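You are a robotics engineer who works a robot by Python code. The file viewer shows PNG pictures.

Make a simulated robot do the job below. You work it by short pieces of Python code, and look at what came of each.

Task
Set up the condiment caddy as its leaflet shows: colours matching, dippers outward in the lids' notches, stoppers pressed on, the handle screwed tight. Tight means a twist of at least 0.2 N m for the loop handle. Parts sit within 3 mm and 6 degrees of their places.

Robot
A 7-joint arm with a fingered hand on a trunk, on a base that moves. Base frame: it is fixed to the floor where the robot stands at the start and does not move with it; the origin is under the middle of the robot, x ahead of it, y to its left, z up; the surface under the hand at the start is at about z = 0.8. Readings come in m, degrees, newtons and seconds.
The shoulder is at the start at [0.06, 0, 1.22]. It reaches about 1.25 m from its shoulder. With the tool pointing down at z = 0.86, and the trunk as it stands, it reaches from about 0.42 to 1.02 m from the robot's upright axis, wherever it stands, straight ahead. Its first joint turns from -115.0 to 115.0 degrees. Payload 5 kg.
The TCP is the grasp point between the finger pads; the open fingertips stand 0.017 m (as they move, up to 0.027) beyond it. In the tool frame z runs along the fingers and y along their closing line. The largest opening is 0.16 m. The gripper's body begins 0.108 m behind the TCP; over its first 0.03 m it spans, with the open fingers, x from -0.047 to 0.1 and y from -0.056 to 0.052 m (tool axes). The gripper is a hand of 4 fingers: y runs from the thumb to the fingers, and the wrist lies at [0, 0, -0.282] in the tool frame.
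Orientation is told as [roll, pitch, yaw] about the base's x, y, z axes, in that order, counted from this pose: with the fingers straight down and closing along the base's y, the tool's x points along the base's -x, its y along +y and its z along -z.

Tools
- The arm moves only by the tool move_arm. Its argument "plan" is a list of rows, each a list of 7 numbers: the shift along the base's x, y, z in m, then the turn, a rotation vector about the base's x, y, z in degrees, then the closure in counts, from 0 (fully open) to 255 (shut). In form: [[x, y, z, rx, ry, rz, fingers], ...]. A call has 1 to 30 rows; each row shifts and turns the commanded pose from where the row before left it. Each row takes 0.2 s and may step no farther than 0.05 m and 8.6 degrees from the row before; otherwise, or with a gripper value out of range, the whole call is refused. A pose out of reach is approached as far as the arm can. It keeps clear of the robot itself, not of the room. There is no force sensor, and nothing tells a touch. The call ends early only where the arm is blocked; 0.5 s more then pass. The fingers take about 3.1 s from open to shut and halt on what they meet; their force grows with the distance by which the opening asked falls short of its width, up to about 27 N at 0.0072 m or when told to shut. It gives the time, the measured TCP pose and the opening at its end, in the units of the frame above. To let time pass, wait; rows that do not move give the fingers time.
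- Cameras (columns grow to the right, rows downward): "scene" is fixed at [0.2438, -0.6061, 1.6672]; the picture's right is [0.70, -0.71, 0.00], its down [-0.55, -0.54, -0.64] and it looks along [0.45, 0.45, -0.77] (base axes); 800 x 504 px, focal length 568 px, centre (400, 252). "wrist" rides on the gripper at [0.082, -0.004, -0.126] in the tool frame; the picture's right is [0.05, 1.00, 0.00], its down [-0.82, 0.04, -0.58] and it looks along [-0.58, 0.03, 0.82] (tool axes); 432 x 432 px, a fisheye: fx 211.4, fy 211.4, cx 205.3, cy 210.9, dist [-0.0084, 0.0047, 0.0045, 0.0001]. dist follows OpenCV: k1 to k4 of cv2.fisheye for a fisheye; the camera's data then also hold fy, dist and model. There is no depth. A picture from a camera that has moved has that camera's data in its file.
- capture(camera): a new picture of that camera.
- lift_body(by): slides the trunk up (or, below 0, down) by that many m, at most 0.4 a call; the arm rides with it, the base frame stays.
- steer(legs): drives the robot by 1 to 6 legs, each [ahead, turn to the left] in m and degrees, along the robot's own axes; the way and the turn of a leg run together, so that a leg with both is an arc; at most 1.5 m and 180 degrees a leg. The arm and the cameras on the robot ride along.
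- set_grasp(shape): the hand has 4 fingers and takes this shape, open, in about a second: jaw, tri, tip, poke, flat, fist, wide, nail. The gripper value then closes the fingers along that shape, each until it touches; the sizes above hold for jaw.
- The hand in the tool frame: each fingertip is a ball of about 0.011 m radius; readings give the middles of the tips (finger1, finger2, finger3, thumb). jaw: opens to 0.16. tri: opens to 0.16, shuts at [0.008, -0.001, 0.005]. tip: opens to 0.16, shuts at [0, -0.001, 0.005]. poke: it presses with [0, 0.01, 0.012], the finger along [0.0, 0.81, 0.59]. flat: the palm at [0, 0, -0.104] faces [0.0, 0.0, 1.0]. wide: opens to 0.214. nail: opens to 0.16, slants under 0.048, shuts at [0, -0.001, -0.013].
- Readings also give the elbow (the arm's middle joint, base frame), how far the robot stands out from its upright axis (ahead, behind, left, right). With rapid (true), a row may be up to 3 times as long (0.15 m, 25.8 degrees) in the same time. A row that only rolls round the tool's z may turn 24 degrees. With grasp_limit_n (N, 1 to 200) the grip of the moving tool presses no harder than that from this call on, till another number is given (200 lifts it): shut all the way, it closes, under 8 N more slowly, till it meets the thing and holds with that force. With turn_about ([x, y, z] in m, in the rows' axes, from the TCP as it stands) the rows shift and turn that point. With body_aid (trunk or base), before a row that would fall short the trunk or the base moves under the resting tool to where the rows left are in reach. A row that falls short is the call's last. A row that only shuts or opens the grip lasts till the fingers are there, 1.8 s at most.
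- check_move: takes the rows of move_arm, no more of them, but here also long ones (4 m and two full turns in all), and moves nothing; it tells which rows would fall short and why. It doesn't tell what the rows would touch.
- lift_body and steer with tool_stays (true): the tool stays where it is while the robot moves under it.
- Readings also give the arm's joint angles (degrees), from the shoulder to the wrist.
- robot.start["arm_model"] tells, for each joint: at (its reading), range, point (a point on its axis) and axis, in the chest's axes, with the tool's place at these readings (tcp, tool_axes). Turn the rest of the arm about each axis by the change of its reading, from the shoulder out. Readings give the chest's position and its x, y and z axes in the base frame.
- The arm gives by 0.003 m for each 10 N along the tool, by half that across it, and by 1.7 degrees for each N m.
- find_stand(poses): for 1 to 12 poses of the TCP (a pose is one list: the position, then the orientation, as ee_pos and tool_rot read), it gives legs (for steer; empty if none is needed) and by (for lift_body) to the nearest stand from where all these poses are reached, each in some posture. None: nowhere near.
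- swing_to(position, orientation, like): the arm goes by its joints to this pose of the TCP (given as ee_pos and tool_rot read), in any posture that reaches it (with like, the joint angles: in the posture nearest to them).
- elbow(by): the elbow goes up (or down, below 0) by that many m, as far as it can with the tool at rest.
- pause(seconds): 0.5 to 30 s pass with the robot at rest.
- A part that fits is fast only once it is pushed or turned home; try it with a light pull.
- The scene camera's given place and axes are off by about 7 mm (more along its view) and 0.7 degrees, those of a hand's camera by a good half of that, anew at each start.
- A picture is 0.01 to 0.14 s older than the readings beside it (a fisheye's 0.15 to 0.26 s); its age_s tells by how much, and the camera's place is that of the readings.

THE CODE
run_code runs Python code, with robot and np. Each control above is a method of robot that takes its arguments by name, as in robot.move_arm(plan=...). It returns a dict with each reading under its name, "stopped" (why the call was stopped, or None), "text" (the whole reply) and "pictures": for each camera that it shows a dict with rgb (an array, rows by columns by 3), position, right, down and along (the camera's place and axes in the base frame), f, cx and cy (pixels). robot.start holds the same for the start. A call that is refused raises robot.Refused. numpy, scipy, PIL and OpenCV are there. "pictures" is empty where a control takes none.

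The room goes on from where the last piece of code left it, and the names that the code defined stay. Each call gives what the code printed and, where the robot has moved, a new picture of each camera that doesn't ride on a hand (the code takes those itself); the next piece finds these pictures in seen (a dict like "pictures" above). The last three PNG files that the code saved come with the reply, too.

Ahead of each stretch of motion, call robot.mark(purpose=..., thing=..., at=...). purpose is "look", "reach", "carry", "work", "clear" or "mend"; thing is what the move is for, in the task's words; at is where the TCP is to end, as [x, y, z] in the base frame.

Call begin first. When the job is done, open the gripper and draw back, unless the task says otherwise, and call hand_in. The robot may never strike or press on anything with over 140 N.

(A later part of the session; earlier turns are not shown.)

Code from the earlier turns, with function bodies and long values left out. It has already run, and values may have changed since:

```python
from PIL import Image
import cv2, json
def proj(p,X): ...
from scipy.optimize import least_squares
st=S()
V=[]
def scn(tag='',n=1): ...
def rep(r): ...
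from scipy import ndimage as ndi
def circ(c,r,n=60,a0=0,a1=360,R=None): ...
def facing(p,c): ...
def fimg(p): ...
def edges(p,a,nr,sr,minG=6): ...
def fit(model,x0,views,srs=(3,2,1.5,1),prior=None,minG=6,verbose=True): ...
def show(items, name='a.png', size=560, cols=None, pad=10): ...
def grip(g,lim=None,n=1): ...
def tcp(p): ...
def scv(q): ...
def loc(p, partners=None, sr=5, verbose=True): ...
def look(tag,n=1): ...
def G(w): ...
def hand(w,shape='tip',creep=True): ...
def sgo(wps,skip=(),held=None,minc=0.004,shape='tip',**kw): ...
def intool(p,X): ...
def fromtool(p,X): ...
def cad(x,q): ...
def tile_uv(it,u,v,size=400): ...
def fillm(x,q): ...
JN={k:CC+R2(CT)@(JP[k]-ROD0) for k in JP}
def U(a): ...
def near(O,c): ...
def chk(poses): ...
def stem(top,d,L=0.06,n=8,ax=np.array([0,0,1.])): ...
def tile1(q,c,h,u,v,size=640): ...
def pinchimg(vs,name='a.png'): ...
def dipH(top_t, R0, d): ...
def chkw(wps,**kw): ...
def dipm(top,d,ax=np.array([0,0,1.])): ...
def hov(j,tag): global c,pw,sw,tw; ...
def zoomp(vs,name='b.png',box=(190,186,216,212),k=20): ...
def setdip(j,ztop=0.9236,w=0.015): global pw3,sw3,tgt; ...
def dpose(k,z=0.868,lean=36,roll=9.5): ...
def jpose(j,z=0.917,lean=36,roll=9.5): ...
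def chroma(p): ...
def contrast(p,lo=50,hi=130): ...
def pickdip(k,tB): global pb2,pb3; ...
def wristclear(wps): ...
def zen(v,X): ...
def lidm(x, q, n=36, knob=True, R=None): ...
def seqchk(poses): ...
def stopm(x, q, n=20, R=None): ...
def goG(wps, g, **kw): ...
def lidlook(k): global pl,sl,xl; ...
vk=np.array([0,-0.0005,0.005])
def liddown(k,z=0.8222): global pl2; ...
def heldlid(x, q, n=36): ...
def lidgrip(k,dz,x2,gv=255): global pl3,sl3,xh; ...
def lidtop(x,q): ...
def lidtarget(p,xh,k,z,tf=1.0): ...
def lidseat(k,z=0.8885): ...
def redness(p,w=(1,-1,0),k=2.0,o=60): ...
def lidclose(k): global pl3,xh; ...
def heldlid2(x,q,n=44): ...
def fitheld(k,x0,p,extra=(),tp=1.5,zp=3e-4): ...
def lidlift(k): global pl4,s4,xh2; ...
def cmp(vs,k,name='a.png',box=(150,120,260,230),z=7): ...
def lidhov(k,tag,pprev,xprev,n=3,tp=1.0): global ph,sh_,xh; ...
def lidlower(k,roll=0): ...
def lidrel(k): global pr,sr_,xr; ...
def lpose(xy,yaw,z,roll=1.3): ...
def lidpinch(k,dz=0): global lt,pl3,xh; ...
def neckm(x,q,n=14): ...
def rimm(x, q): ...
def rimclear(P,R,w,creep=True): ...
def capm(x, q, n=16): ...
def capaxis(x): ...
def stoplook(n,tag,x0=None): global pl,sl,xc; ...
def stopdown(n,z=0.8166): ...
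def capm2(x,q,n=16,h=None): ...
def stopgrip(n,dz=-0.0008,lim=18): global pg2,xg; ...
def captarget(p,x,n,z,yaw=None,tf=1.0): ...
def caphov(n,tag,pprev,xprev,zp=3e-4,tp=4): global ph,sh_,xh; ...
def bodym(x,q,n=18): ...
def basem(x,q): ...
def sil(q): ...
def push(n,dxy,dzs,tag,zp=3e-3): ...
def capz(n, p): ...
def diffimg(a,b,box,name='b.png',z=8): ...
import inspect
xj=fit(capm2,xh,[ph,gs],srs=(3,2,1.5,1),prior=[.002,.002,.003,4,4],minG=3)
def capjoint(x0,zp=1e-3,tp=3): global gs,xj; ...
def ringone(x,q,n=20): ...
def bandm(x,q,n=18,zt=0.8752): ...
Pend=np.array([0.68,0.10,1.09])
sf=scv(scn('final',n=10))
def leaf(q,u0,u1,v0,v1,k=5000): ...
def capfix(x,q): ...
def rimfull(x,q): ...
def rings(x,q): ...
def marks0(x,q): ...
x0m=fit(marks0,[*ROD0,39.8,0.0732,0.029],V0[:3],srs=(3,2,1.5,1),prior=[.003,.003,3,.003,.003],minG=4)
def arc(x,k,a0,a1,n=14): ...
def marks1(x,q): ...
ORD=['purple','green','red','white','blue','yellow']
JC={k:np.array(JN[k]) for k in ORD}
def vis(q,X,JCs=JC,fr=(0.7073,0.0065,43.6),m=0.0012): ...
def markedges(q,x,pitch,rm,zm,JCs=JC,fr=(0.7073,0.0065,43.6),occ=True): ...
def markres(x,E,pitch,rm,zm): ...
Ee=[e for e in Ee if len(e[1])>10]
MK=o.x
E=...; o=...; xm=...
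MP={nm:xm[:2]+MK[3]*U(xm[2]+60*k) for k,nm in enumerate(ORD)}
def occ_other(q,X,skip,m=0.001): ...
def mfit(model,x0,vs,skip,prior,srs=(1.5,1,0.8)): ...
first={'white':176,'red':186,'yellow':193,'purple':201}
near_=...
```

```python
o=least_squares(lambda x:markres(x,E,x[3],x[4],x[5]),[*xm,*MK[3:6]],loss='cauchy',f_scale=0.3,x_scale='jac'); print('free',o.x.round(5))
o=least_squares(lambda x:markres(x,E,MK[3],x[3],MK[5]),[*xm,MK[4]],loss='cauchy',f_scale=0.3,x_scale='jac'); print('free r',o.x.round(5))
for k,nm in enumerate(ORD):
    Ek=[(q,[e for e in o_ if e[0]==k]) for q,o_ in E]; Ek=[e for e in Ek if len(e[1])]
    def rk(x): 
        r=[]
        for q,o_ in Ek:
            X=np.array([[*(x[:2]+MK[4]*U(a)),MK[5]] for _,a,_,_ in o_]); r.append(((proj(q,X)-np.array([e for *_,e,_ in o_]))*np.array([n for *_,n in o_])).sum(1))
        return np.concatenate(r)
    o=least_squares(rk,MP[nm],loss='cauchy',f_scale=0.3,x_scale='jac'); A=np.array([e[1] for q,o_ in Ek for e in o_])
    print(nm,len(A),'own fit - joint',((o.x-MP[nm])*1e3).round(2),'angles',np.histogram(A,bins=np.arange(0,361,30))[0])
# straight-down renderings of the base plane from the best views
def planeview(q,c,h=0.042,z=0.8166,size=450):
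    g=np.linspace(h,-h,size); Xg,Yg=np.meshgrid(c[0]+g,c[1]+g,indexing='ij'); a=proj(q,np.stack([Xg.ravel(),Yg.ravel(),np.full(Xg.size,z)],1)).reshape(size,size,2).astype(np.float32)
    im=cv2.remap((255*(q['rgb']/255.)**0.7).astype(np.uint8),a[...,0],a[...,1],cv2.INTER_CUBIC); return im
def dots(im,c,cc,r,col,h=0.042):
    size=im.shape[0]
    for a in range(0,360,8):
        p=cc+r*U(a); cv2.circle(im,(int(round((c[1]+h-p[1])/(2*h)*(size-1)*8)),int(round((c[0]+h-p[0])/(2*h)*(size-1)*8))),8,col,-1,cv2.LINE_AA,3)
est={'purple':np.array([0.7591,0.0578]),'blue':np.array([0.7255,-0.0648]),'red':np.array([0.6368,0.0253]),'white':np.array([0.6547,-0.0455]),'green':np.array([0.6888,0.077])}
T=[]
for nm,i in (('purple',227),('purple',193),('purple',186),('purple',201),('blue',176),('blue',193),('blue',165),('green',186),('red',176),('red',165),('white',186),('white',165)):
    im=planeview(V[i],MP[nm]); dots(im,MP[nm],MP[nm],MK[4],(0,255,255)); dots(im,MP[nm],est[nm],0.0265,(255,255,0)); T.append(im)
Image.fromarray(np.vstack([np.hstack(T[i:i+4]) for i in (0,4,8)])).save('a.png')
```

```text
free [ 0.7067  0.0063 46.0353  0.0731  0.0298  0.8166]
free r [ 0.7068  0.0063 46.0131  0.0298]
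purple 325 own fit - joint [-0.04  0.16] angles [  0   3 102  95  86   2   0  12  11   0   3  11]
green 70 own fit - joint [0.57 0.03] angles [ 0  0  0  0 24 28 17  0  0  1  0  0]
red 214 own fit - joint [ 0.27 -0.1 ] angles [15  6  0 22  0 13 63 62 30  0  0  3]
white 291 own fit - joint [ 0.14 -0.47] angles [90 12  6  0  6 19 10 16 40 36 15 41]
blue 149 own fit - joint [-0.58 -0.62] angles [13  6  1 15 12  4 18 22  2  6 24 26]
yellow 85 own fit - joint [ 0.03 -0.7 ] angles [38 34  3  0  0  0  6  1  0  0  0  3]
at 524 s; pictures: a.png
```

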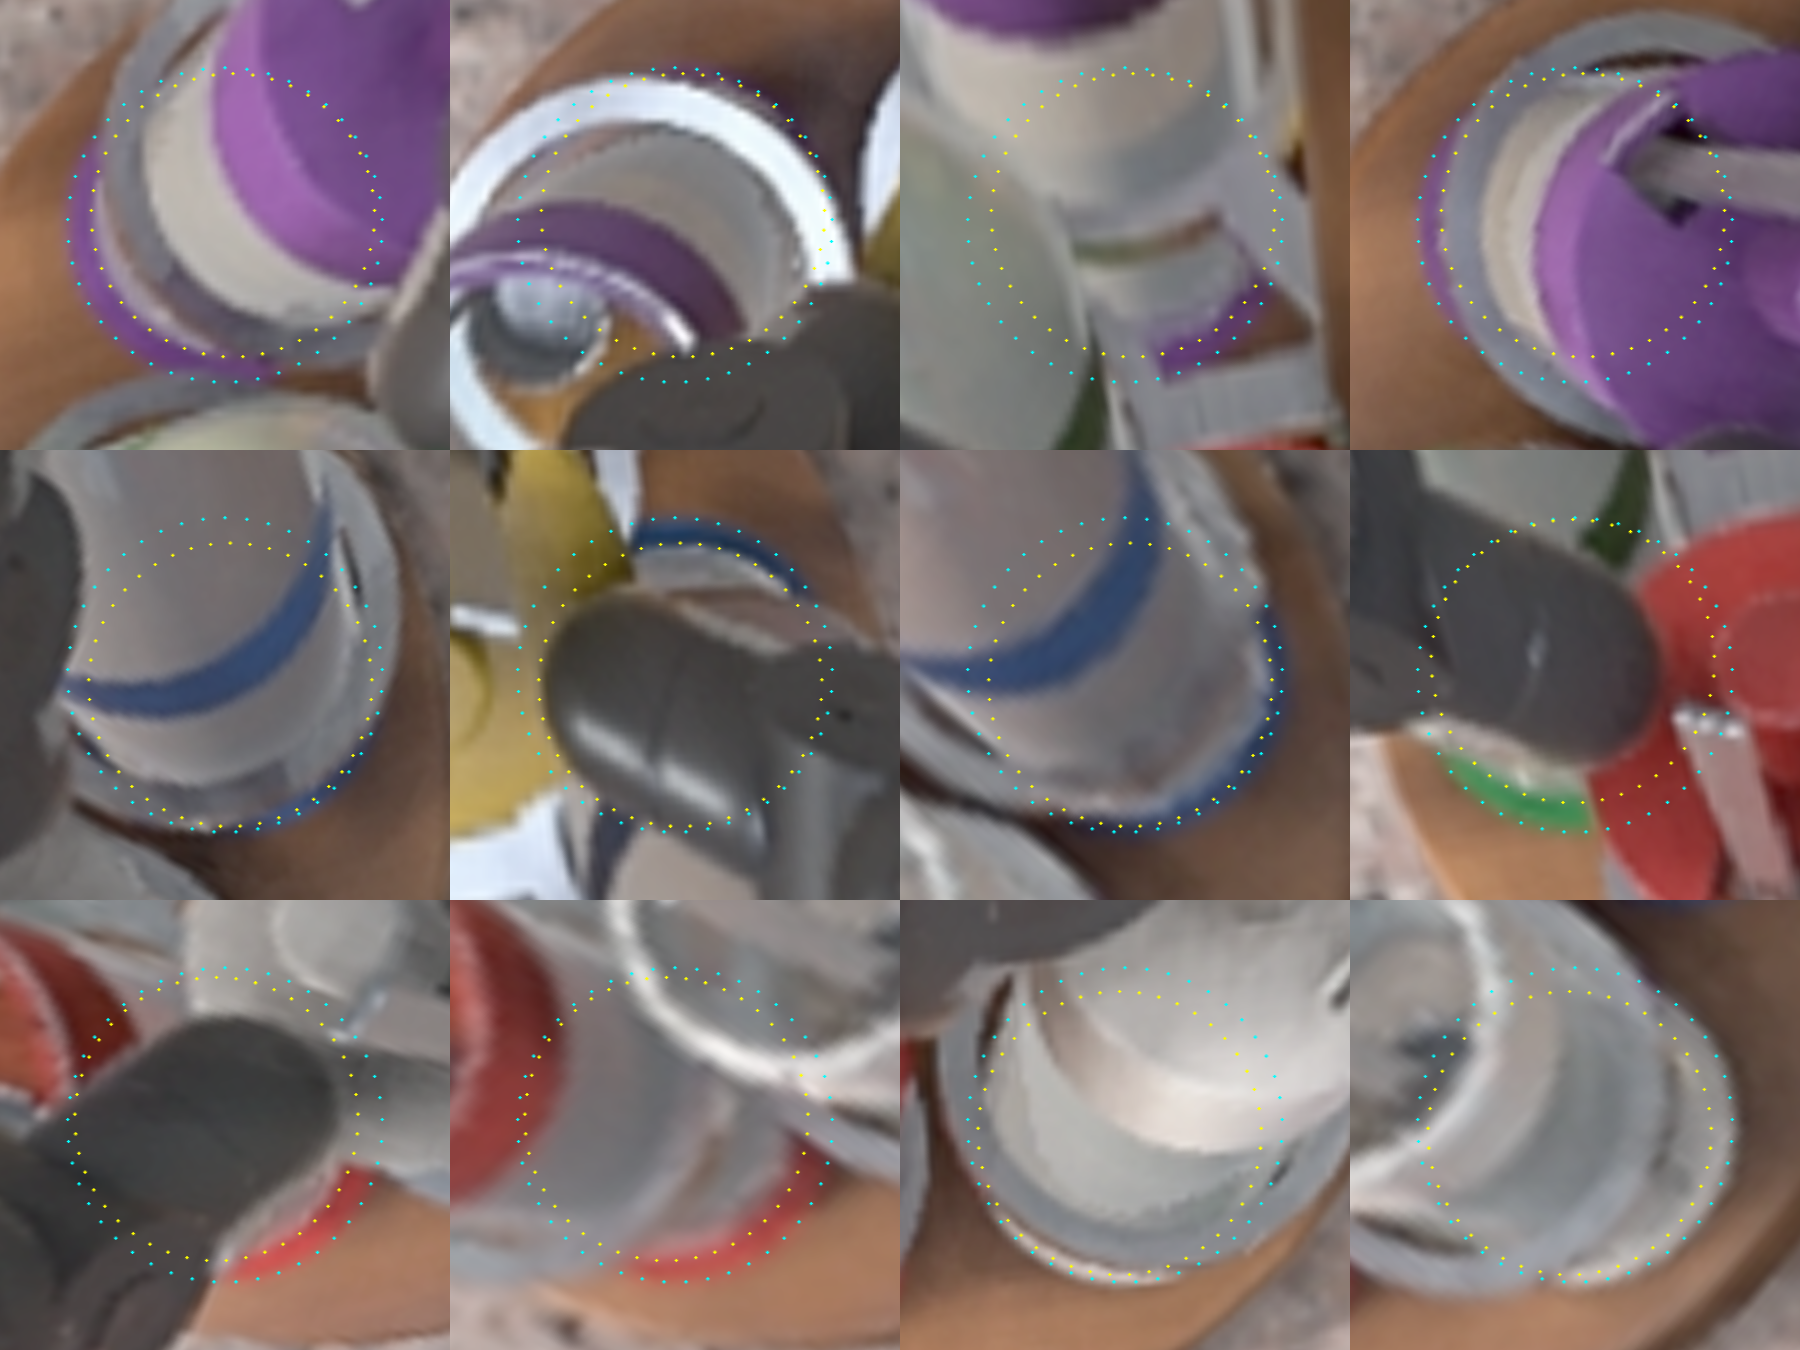

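```python
Pg=np.array([0.6892,0.0793,0.9262])
robot.mark(purpose='mend',thing='green bottle',at=[float(x) for x in Pg])
wps=[(np.array([0.686,0.088,1.02]),st.R,G(0.05)),(Pg+[0,0,0.04],st.R,G(0.042)),(Pg+[0,0,0.02],st.R,G(0.042),0.02),(Pg,st.R,None,0.01)]
sgo(wps,skip=('cap green','greenbot'),minc=0.008)
ph,sh_=look('green mend down',4); sh_=scv(scn('green mend down',n=8))
capjoint([0.6891,0.0782,0.9244,0,0],zp=1e-4,tp=0.01)
print('pinch-cap',((fromtool(ph,vk)[:2]-xj[:2])*1e3).round(1),[fromtool(ph,t).round(4) for t in st.last['fingertips']])
xb_=fit(bandm,[*JN['green'],0.8752],[ph],srs=(3,2,1.5,1),prior=[.003,.003,1e-5],minG=3)
s_rest=sh_
```

```text
min clearance (np.float64(0.0149), 'spare-loop', array([0.689, 0.079, 0.926]))
t 526.1 ee [0.6911, 0.0793, 0.925] [1.7, -0.2, -94.3] w 0.0417 err mm [ 1.9  0.  -1.2] stopped None
loc n 777 med 0.1 vs reading mm [ 0.6 -0.8 -0.1] [ 0.   -0.1   0.09] tcp [0.6919 0.078  0.925 ] vs cmd [ 2.7 -1.3 -1.2] [-0.13  0.31 -0.13]
fit [ 0.6891  0.0786  0.9237 -0.0001  0.0004] n ['44/58', '39/48'] med 0.3
in tool [ 0.0003 -0.0028  0.0011] off [0.5 1.2]
pinch-cap [ 2.4 -0.5] [array([0.8185, 0.0992, 0.9436]), array([0.7228, 0.076 , 0.9202]), array([0.8139, 0.0392, 0.9444]), array([0.6578, 0.0798, 0.9199])]
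fit [0.6888 0.0785 0.8752] n ['33/36'] med 0.1
at 526 s; pictures: scene, a.png
```

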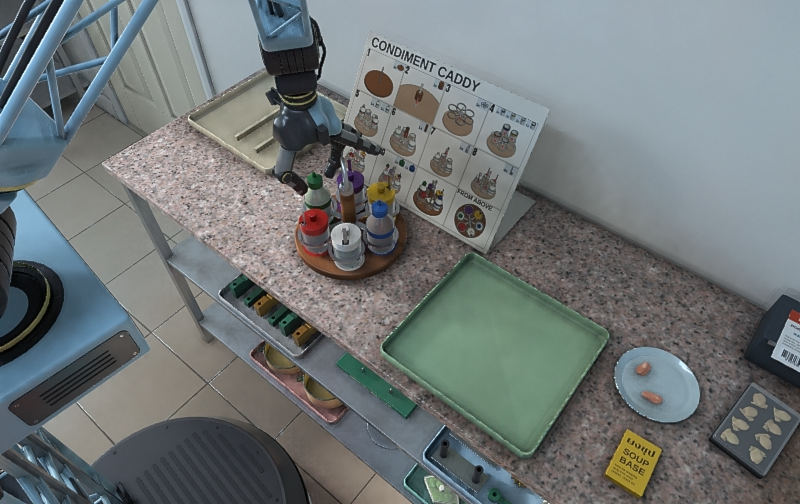

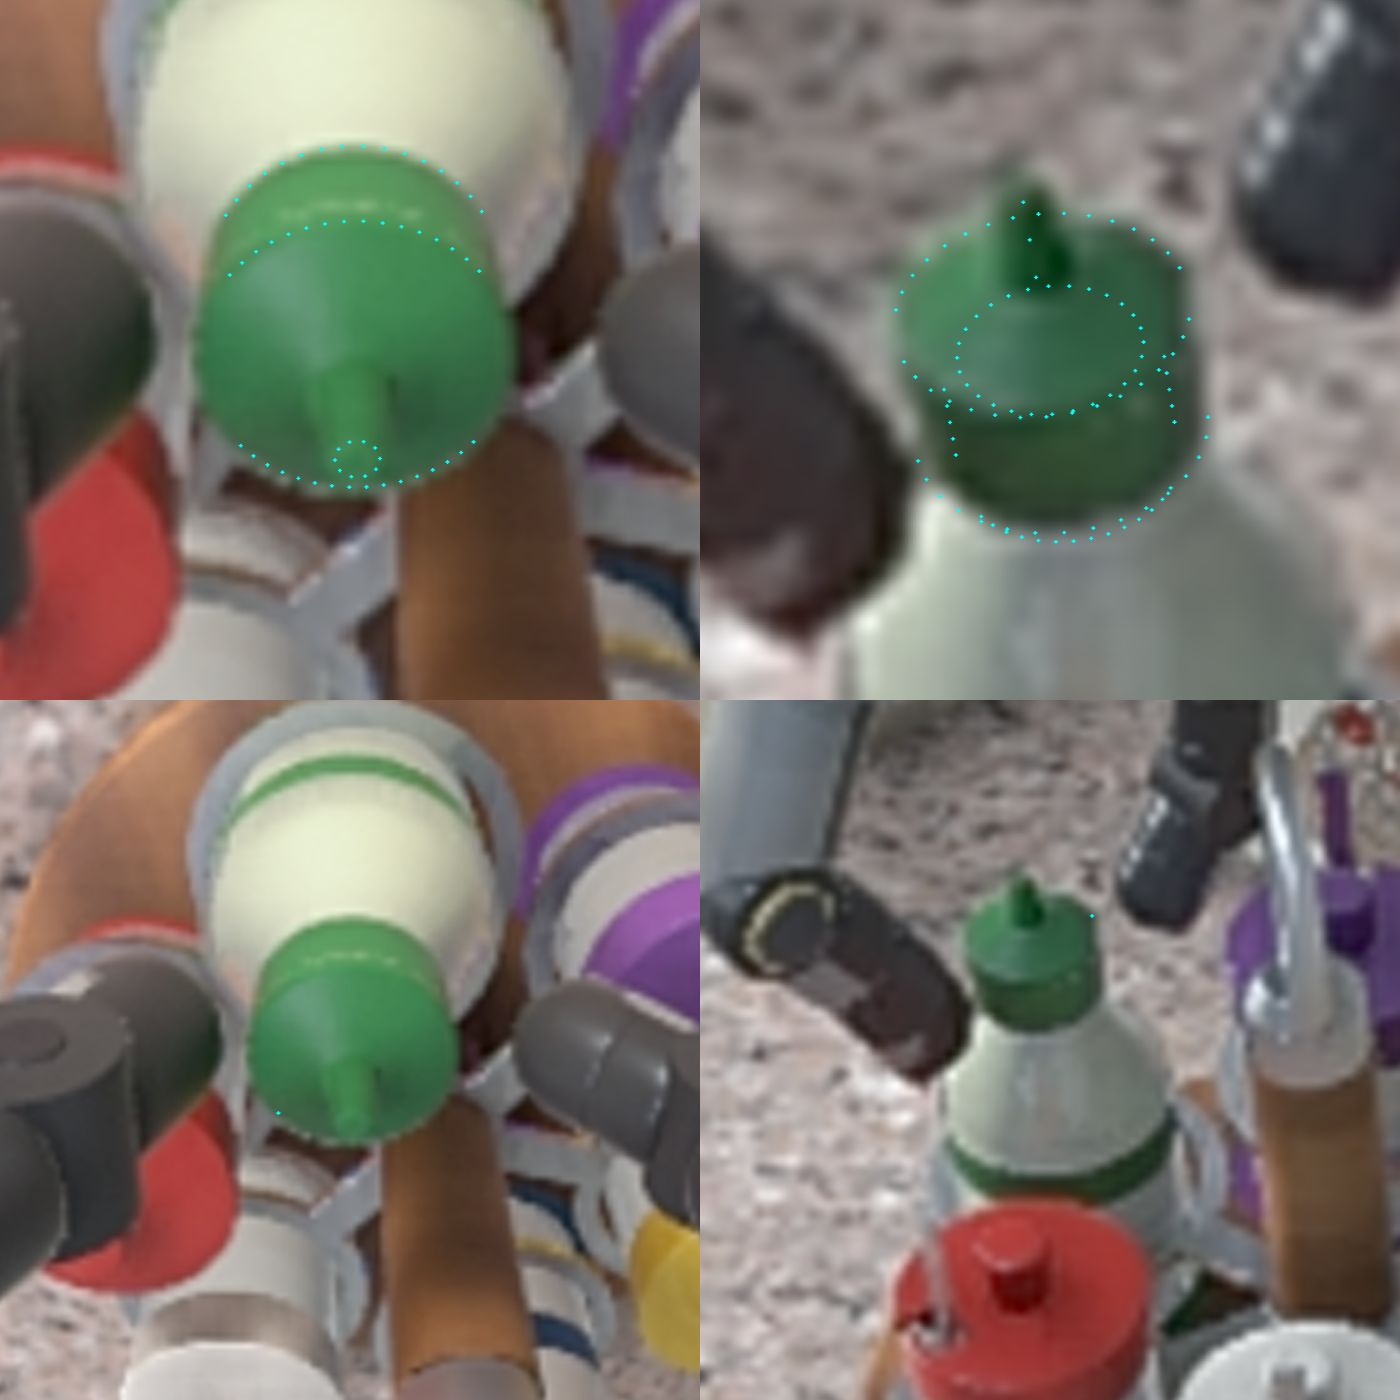

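```python
d=np.array([-0.0008,0.0003,0.0])
r=robot.move_arm(plan=[[*map(float,d),0,0,0,G(0.036)],[0,0,0,0,0,0,255]],grasp_limit_n=18); st.p=st.p+d; st.g=255; rep(r); print(r['fingertips'])
ph,sh_=look('green mend gripped',4); sh_=scv(scn('green mend gripped',n=8))
capjoint([0.6891,0.0784,0.924,0,0],zp=1e-4,tp=0.01)
xb_=fit(bandm,[*JN['green'],0.8752],[ph],srs=(3,2,1.5,1),prior=[.003,.003,1e-5],minG=3); zg=tcp(ph)[0][2]
assert 0.027<r['grip_width']<0.033
rows=[[0,0,0.002,0,0,0,255],[-0.0004,-0.0005,0.002,0,0,0,255],[-0.0006,-0.0008,0,0,0,0,255]]+[[0,0,0,0,0,0,255]]*2
r=robot.move_arm(plan=rows); st.p=st.p+np.array(rows)[:,:3].sum(0); rep(r); print(r['fingertips'])
ph,sh_=look('green mend lifted',4); sh_=scv(scn('green mend lifted',n=8)); dz=tcp(ph)[0][2]-zg; print('dz',dz)
capjoint([0.688,0.077,0.924+dz,0,0],zp=2e-4,tp=0.5)
xb_=fit(bandm,[*JN['green'],0.8752+dz-0.0003],[ph],srs=(3,2,1.5,1),prior=[.003,.003,1e-5],minG=3)
xb2=fit(bandm,[*JN['green'],0.8752+dz-0.0003],[ph,sh_],srs=(2,1.5,1),prior=[.003,.003,.001],minG=3)
xr_=fit(ringone,[0.690,0.0778,0.846],[ph],srs=(2,1.5,1),prior=[.003,.003,.0003],minG=3)
diffimg(s_rest,sh_,(290,160,345,225),z=8)
```

```text
t 527.7 ee [0.6918, 0.0788, 0.9252] [1.7, -0.2, -94.3] w 0.0289 err mm [ 3.4 -0.8 -1. ] stopped None
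[[0.0297, 0.1126, -0.0055], [-0.0011, 0.0212, 0.0051], [-0.0297, 0.1122, -0.0056], [-0.0001, -0.0256, 0.0029]]
loc n 768 med 0.1 vs reading mm [-0.7 -0.3 -1.3] [ 0.   -0.03  0.08] tcp [0.691  0.0784 0.924 ] vs cmd [ 2.6 -1.2 -2.2] [-0.13  0.33 -0.16]
fit [ 0.6893  0.0784  0.9233 -0.0002  0.0004] n ['42/58', '43/48'] med 0.25
in tool [-0.0002 -0.0017  0.0006] off [0.7 1. ]
fit [0.6891 0.0785 0.8752] n ['31/36'] med 0.11
t 528.8 ee [0.6899, 0.0764, 0.9285] [1.7, -0.2, -94.3] w 0.0285 err mm [ 2.5 -1.9 -1.7] stopped None
[[0.0298, 0.0991, 0.0035], [-0.0011, 0.0212, 0.0051], [-0.0299, 0.0948, 0.0049], [-0.0001, -0.0256, 0.0029]]
loc n 783 med 0.1 vs reading mm [-0.4  0.6 -0.8] [ 0.03 -0.01  0.05] tcp [0.6899 0.0772 0.9279] vs cmd [ 2.5 -1.1 -2.3] [-0.13  0.26 -0.13]
dz 0.00393993972366613
fit [ 0.6884  0.0777  0.9276 -1.5679  0.237 ] n ['49/58', '37/48'] med 0.28
in tool [ 0.0004 -0.0015  0.0003] off [-0.2  0.3]
fit [0.6882 0.0774 0.8788] n ['33/36'] med 0.11
fit [0.6883 0.0775 0.8794] n ['33/36', '36/36'] med 0.12
fit [0.6901 0.0781 0.8461] n ['34/36'] med 0.23
at 529 s; pictures: scene, a.png, b.png
```

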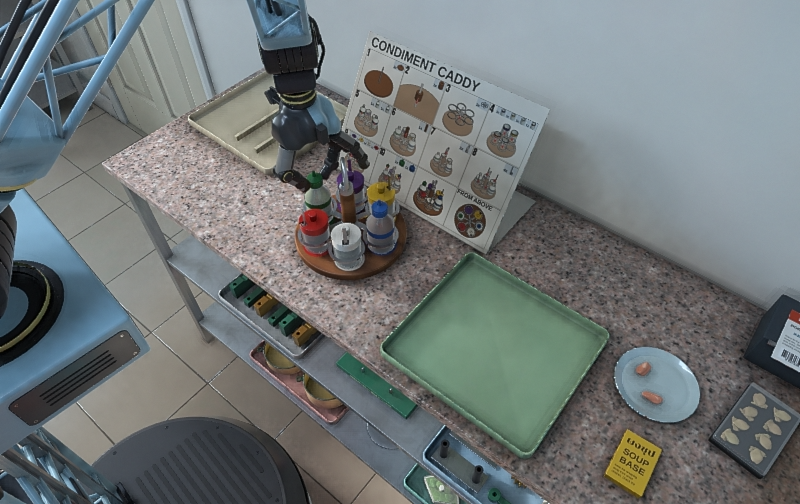

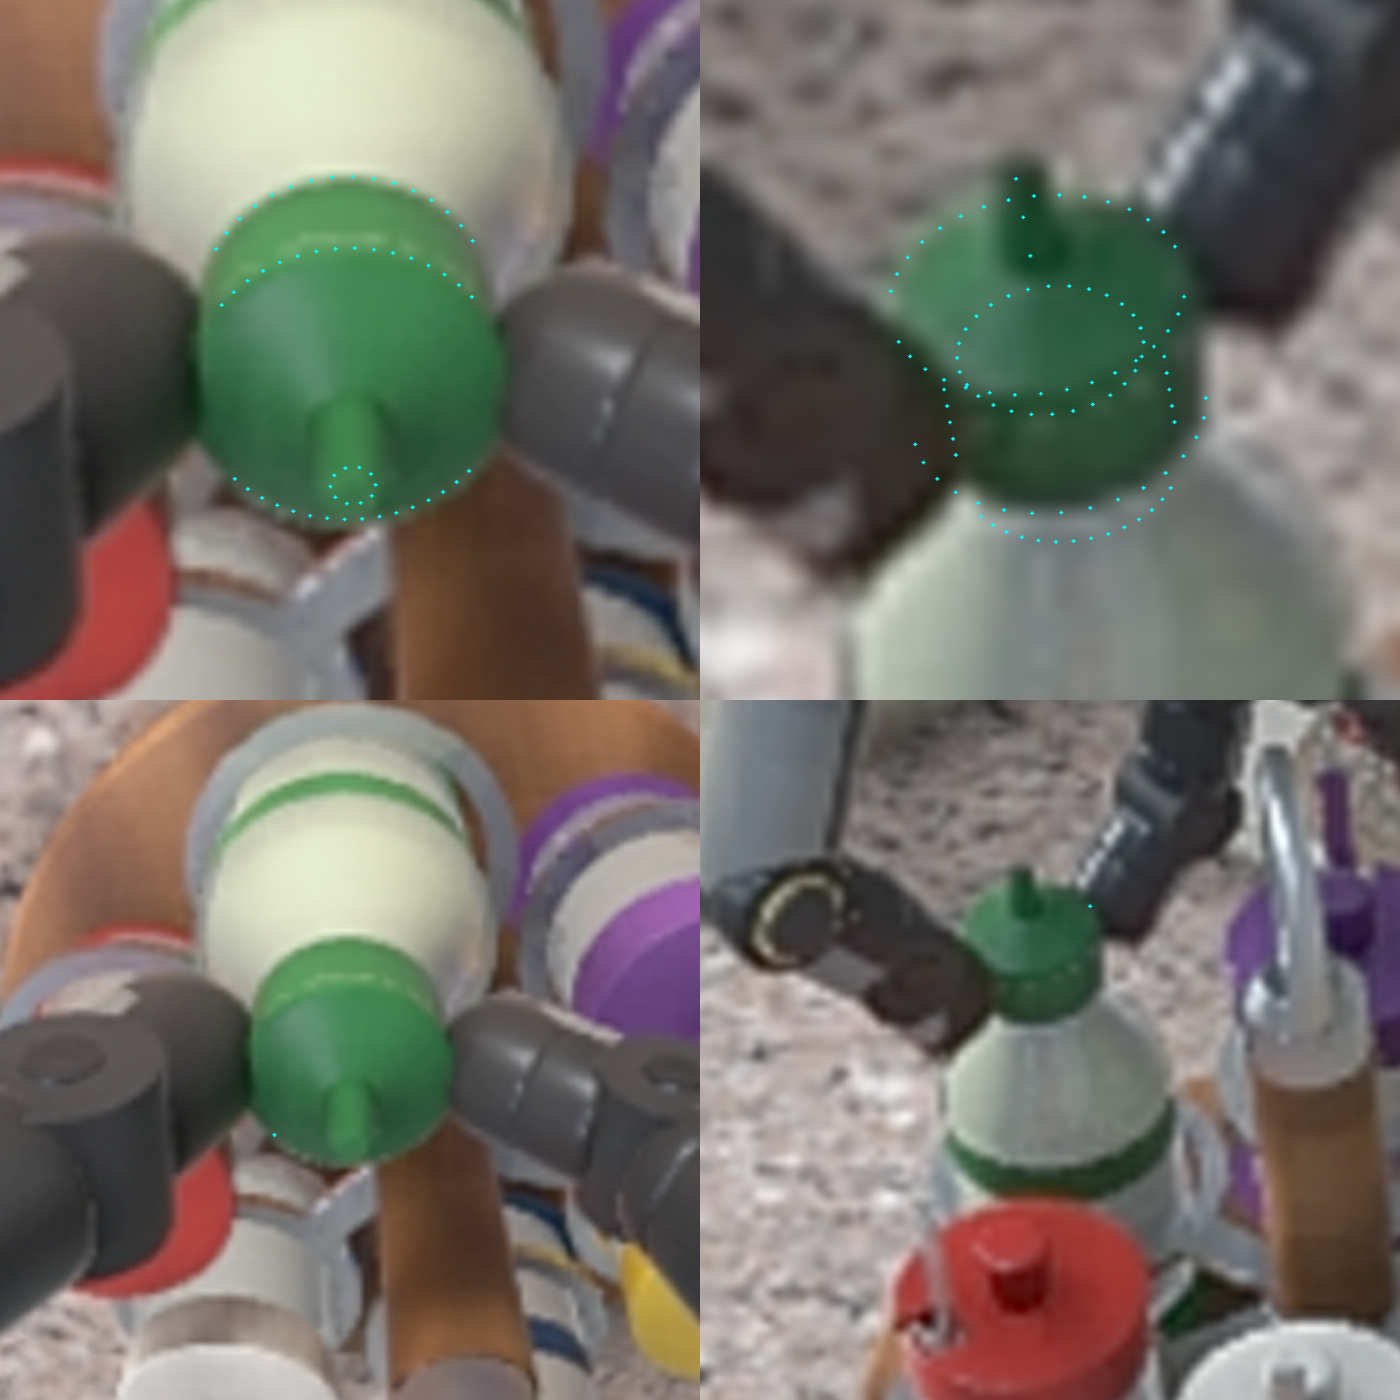

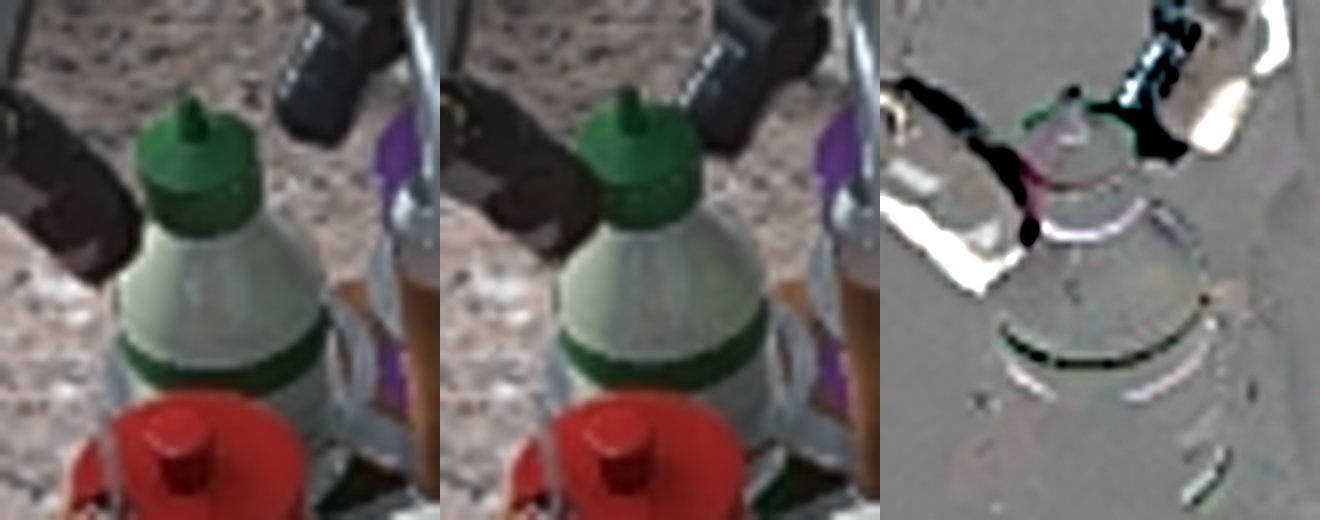

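```python
rows=[[-0.0004,-0.0008,-0.0005,0,0,0,255],[0,0,-0.002,0,0,0,255],[0,0,-0.002,0,0,0,255],[0,0,-0.001,0,0,0,255]]+[[0,0,0,0,0,0,255]]*2
r=robot.move_arm(plan=rows); st.p=st.p+np.array(rows)[:,:3].sum(0); rep(r); print(r['fingertips'])
ph,sh_=look('green mend set',4); sh_=scv(scn('green mend set',n=8)); dz=tcp(ph)[0][2]-zg; print('dz',dz)
capjoint([0.688,0.077,0.924,0,0],zp=2e-4,tp=0.5)
xb_=fit(bandm,[*JN['green'],0.8752],[ph],srs=(3,2,1.5,1),prior=[.003,.003,1e-5],minG=3)
xb2=fit(bandm,[*JN['green'],0.8752],[ph,sh_],srs=(2,1.5,1),prior=[.003,.003,.001],minG=3)
xr_=fit(ringone,[0.690,0.0778,0.846],[ph],srs=(2,1.5,1),prior=[.003,.003,.0003],minG=3)
print('off mark',(xb_[:2]-MP['green'])*1e3)
diffimg(s_rest,sh_,(290,160,345,225),z=8)
```

```text
t 530.2 ee [0.6888, 0.0775, 0.9256] [1.7, -0.2, -94.3] w 0.0282 err mm [1.8 0.  0.9] stopped None
[[0.0298, 0.0991, 0.0035], [-0.0011, 0.0212, 0.0051], [-0.0299, 0.0948, 0.0049], [-0.0001, -0.0256, 0.0029]]
loc n 770 med 0.1 vs reading mm [ 0.2 -0.7 -0.7] [-0.02 -0.08  0.07] tcp [0.6893 0.0765 0.924 ] vs cmd [ 2.3 -1.  -0.7] [-0.11  0.28 -0.16]
dz 7.081471433501019e-05
fit [ 0.6877  0.0767  0.9235 -0.3904 -0.459 ] n ['52/58', '39/48'] med 0.26
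in tool [ 0.     -0.0016  0.0005] off [-0.9 -0.7]
fit [0.6879 0.0774 0.8752] n ['33/36'] med 0.13
fit [0.688  0.0776 0.8758] n ['33/36', '34/36'] med 0.12
fit [0.69  0.078 0.846] n ['35/36'] med 0.23
off mark [1.7272 0.8273]
at 530 s; pictures: scene, a.png, b.png
```

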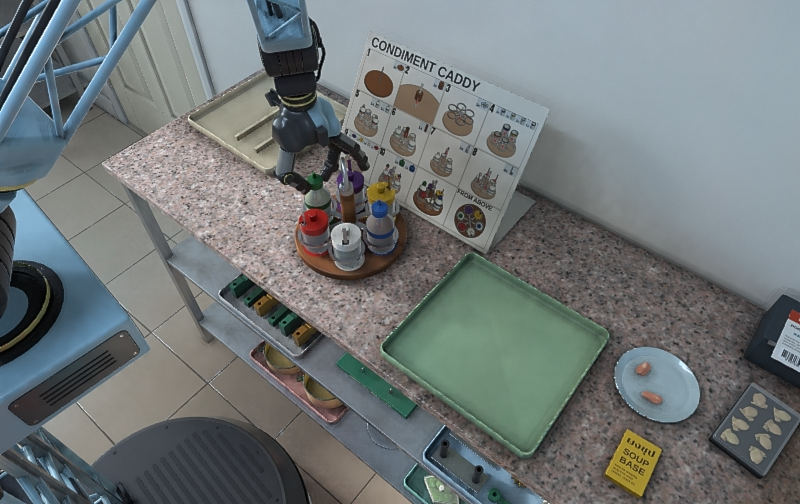

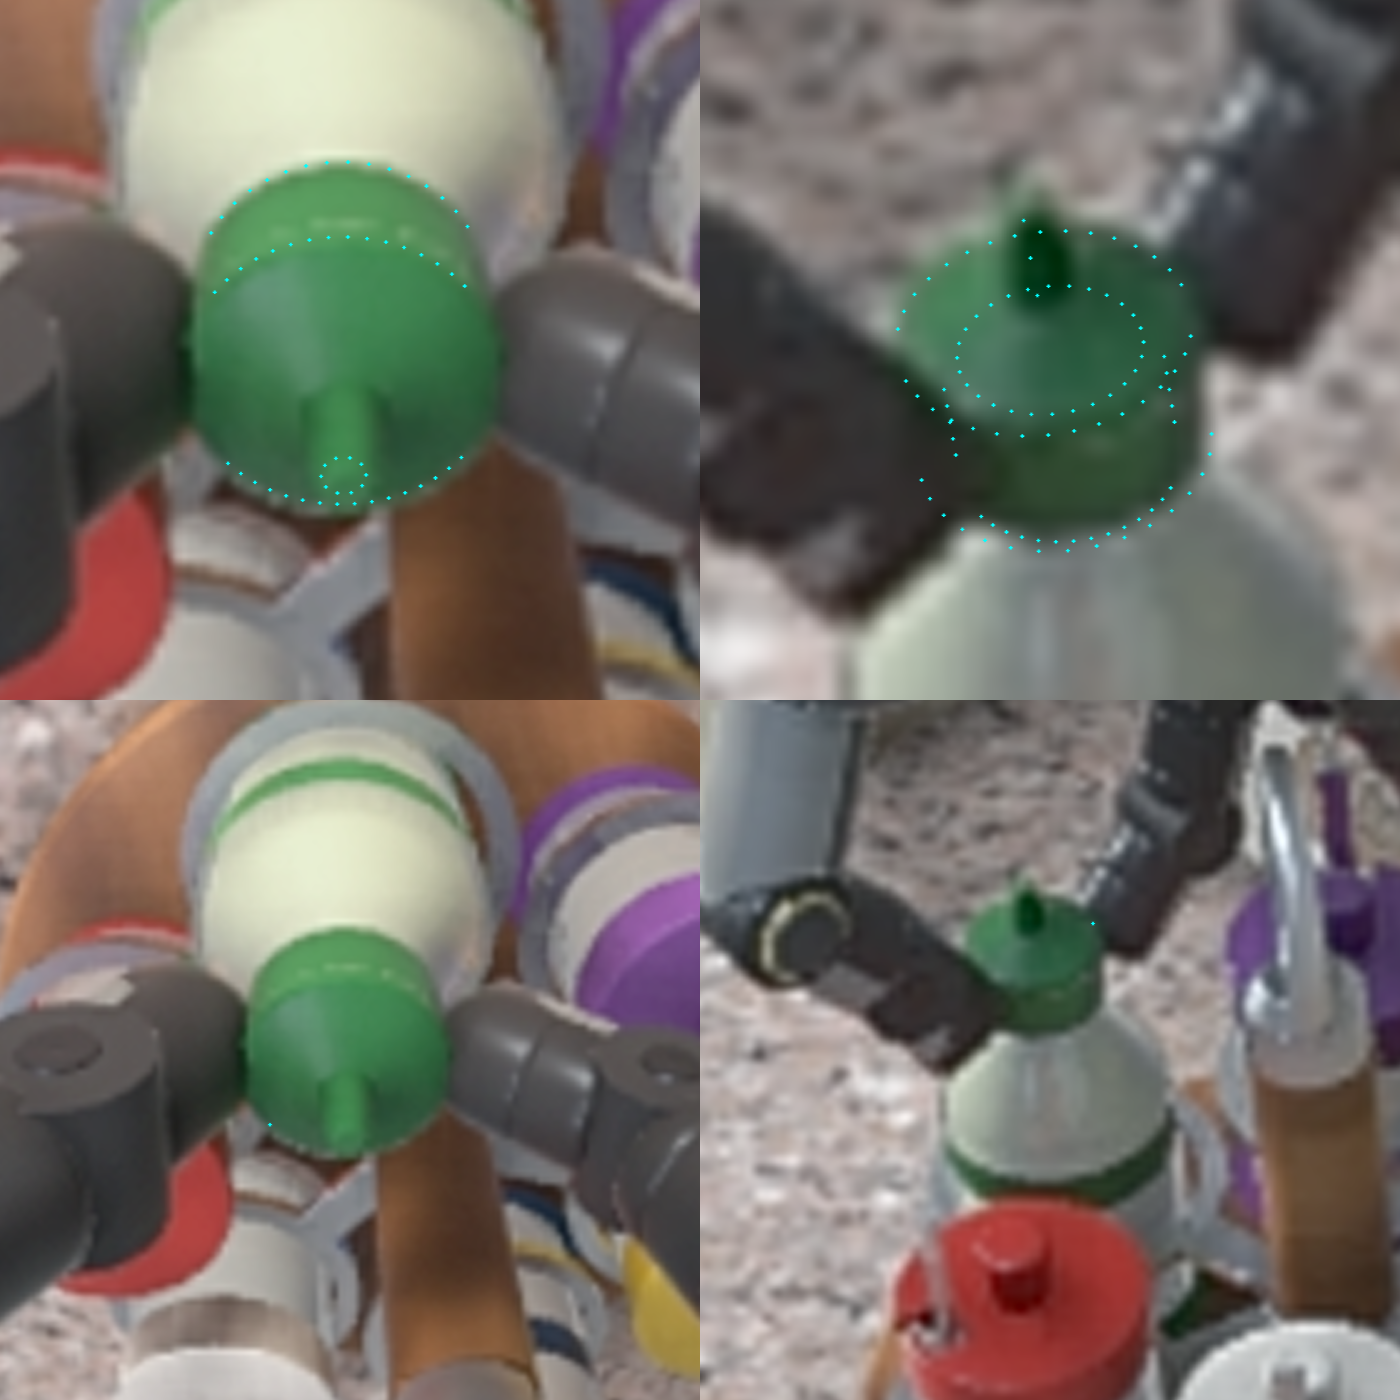

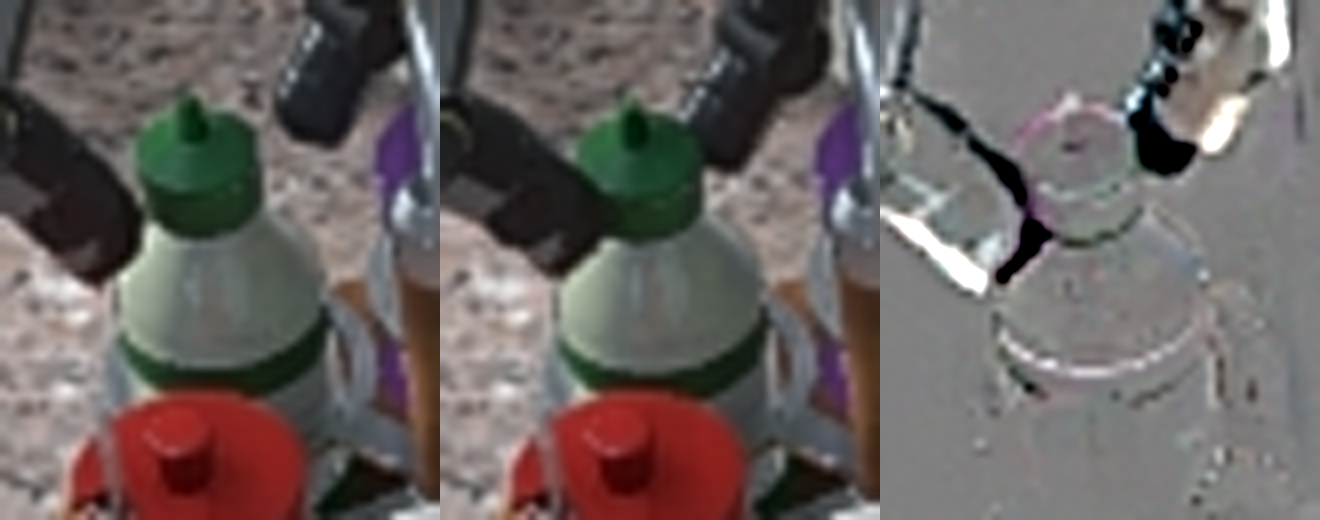

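```python
robot.mark(purpose='clear',thing='green bottle',at=[float(x) for x in Pend])
grip(G(0.04),n=2)
ph,sh_=look('green mend released',4); sh_=scv(scn('green mend released',n=8))
capjoint([0.688,0.077,0.924,0,0],zp=2e-4,tp=0.01)
xb_=fit(bandm,[*JN['green'],0.8752],[ph],srs=(3,2,1.5,1),prior=[.003,.003,1e-5],minG=3)
xb2=fit(bandm,[*JN['green'],0.8752],[ph,sh_],srs=(2,1.5,1),prior=[.003,.003,.001],minG=3)
xr_=fit(ringone,[0.690,0.0778,0.846],[ph],srs=(2,1.5,1),prior=[.003,.003,.0003],minG=3)
print('off mark',(xb_[:2]-MP['green'])*1e3,'off ring',(xb_[:2]-xr_[:2])*1e3)
diffimg(s_rest,sh_,(290,160,410,285),z=5)
```

```text
t 531.9 ee [0.6892, 0.076, 0.9251] [1.7, -0.2, -94.3] w 0.0402 err mm [ 2.2 -1.5  0.4] stopped None
[[0.0301, 0.123, -0.0132], [-0.0001, 0.0308, 0.0062], [-0.0298, 0.1239, -0.0139], [-0.0002, -0.0324, 0.0034]]
loc n 786 med 0.1 vs reading mm [-0.4  0.1 -0.7] [-0.08 -0.09  0.06] tcp [0.6892 0.0763 0.9233] vs cmd [ 2.2 -1.2 -1.4] [-0.14  0.27 -0.15]
fit [ 0.6877  0.0773  0.9243 -0.0001  0.0001] n ['32/58', '41/48'] med 0.35
in tool [ 0.001  -0.0016 -0.001 ] off [-0.9 -0.1]
fit [0.6881 0.0785 0.8752] n ['35/36'] med 0.1
fit [0.6882 0.0786 0.8756] n ['35/36', '34/36'] med 0.14
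fit [0.6899 0.078  0.8461] n ['34/36'] med 0.21
off mark [1.845  1.9358] off ring [-1.8499  0.4948]
at 532 s; pictures: scene, a.png, b.png
```

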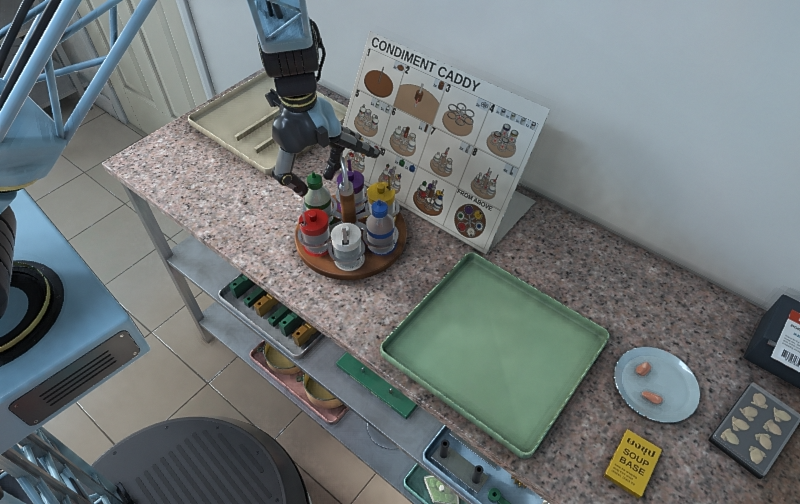

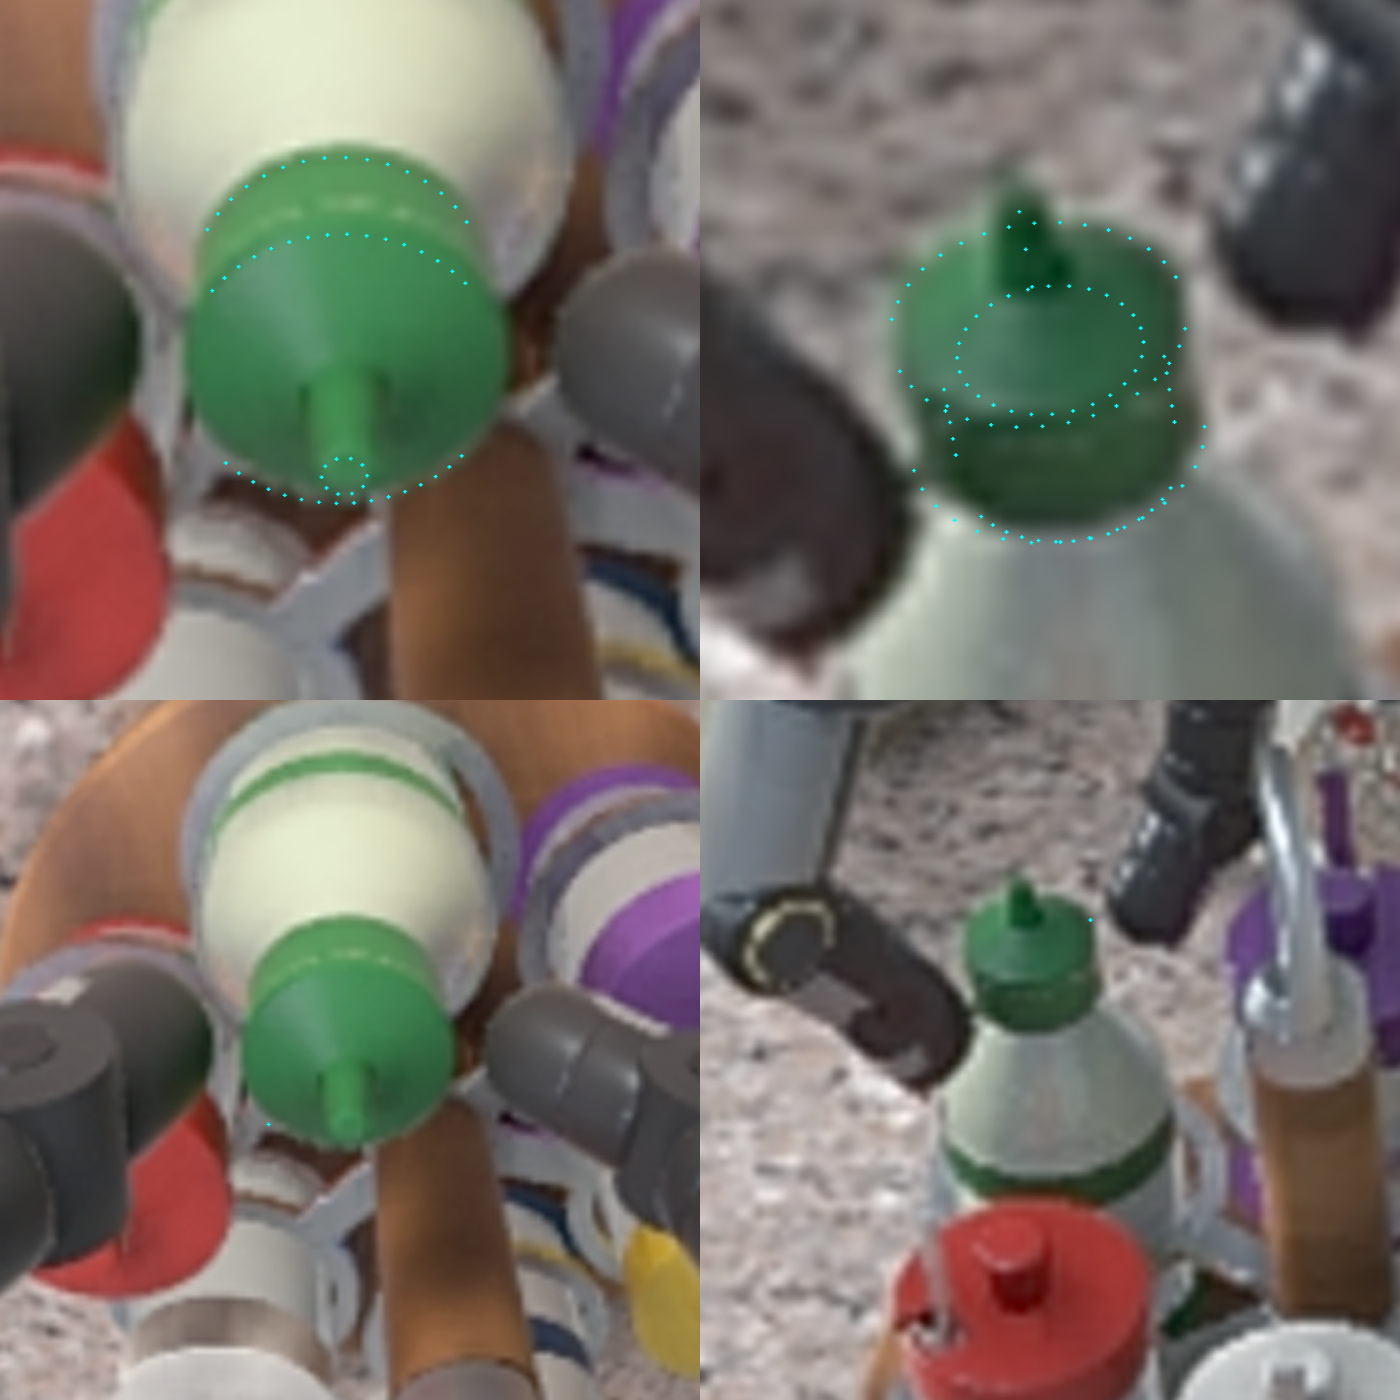

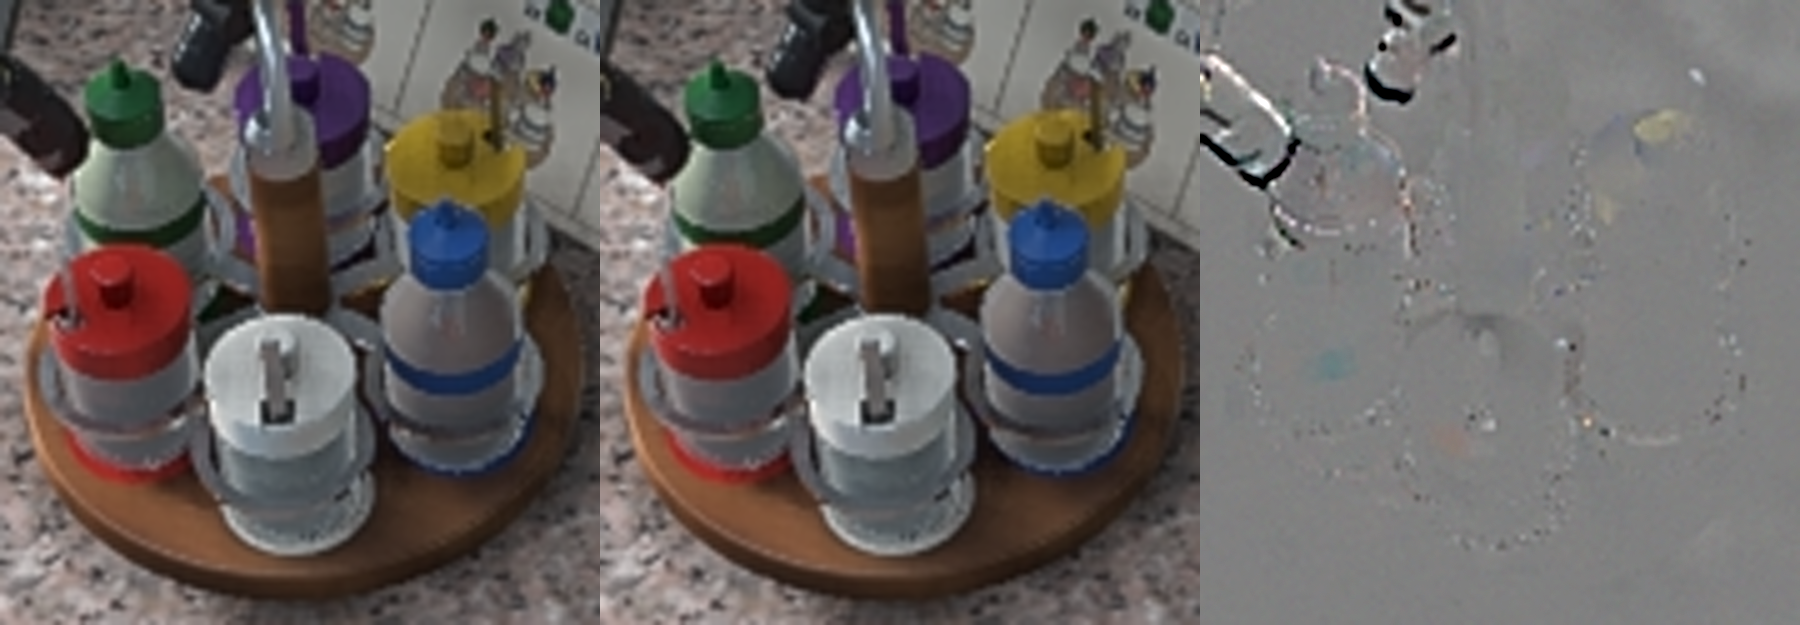

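```python
robot.mark(purpose='mend',thing='green bottle',at=[0.6875,0.0768,0.925])
d=np.array([0.0005,0.0018,0.0008])
r=robot.move_arm(plan=[[*map(float,d),0,0,0,G(0.036)],[0,0,0,0,0,0,255]],grasp_limit_n=18); st.p=st.p+d; st.g=255; rep(r); print(r['fingertips'])
assert 0.027<r['grip_width']<0.033
def botstate(tag,zg=None):
    global ph,sh_,xb_,xcap,dz
    ph,sh_=look(tag,4); sh_=scv(scn(tag,n=8)); dz=0 if zg is None else max(0,tcp(ph)[0][2]-zg)
    xb_=fit(bandm,[0.688,0.0775,0.8752+dz],[ph],srs=(3,2,1.5,1),prior=[.003,.003,1e-5],minG=3,verbose=False)
    xcap=fit(lambda x,q:capm2([x[0],x[1],0.9245+dz,0,0],q),xb_[:2],[ph],srs=(3,2,1.5,1),prior=[.003,.003],minG=3,verbose=False)
    xr=fit(ringone,[0.690,0.0778,0.846],[ph],srs=(2,1.5,1),prior=[.003,.003,.0003],minG=3,verbose=False)
    ft=xb_[:2]+(xb_[:2]-xcap)*0.95
    print('dz',round(dz,4),'cap',xcap,'band',xb_[:2],'foot',ft,'ring',xr[:2],'foot-ring',((ft-xr[:2])*1e3).round(1),'tcp',tcp(ph)[0])
botstate('green mend gripped 2'); zg=tcp(ph)[0][2]
rows=[[0,0,0.0015,0,0,0,255],[0,-0.0008,0.0015,0,0,0,255],[0,-0.0012,0,0,0,0,255]]+[[0,0,0,0,0,0,255]]*2
r=robot.move_arm(plan=rows); st.p=st.p+np.array(rows)[:,:3].sum(0); rep(r); print(r['fingertips'])
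botstate('green mend lifted 2',zg)
show([(ph,np.vstack([bandm(xb_,ph),capm2([*xcap,0.9245+dz,0,0],ph)]),np.array([*JN['green'],0.90]),70)],'a.png',800)
```

```text
t 533.6 ee [0.6905, 0.0789, 0.9253] [1.6, -0.2, -94.3] w 0.0267 err mm [ 3.  -0.4 -0.2] stopped None
[[0.0303, 0.1127, -0.0035], [0.0, 0.0213, 0.0047], [-0.0309, 0.1107, -0.0047], [0.0002, -0.0263, 0.003]]
Traceback (most recent call last):
  File "code235", line 4, in <module>
    assert 0.027<r['grip_width']<0.033
           ^^^^^^^^^^^^^^^^^^^^^^^^^^^
AssertionError
at 534 s; pictures: scene
```

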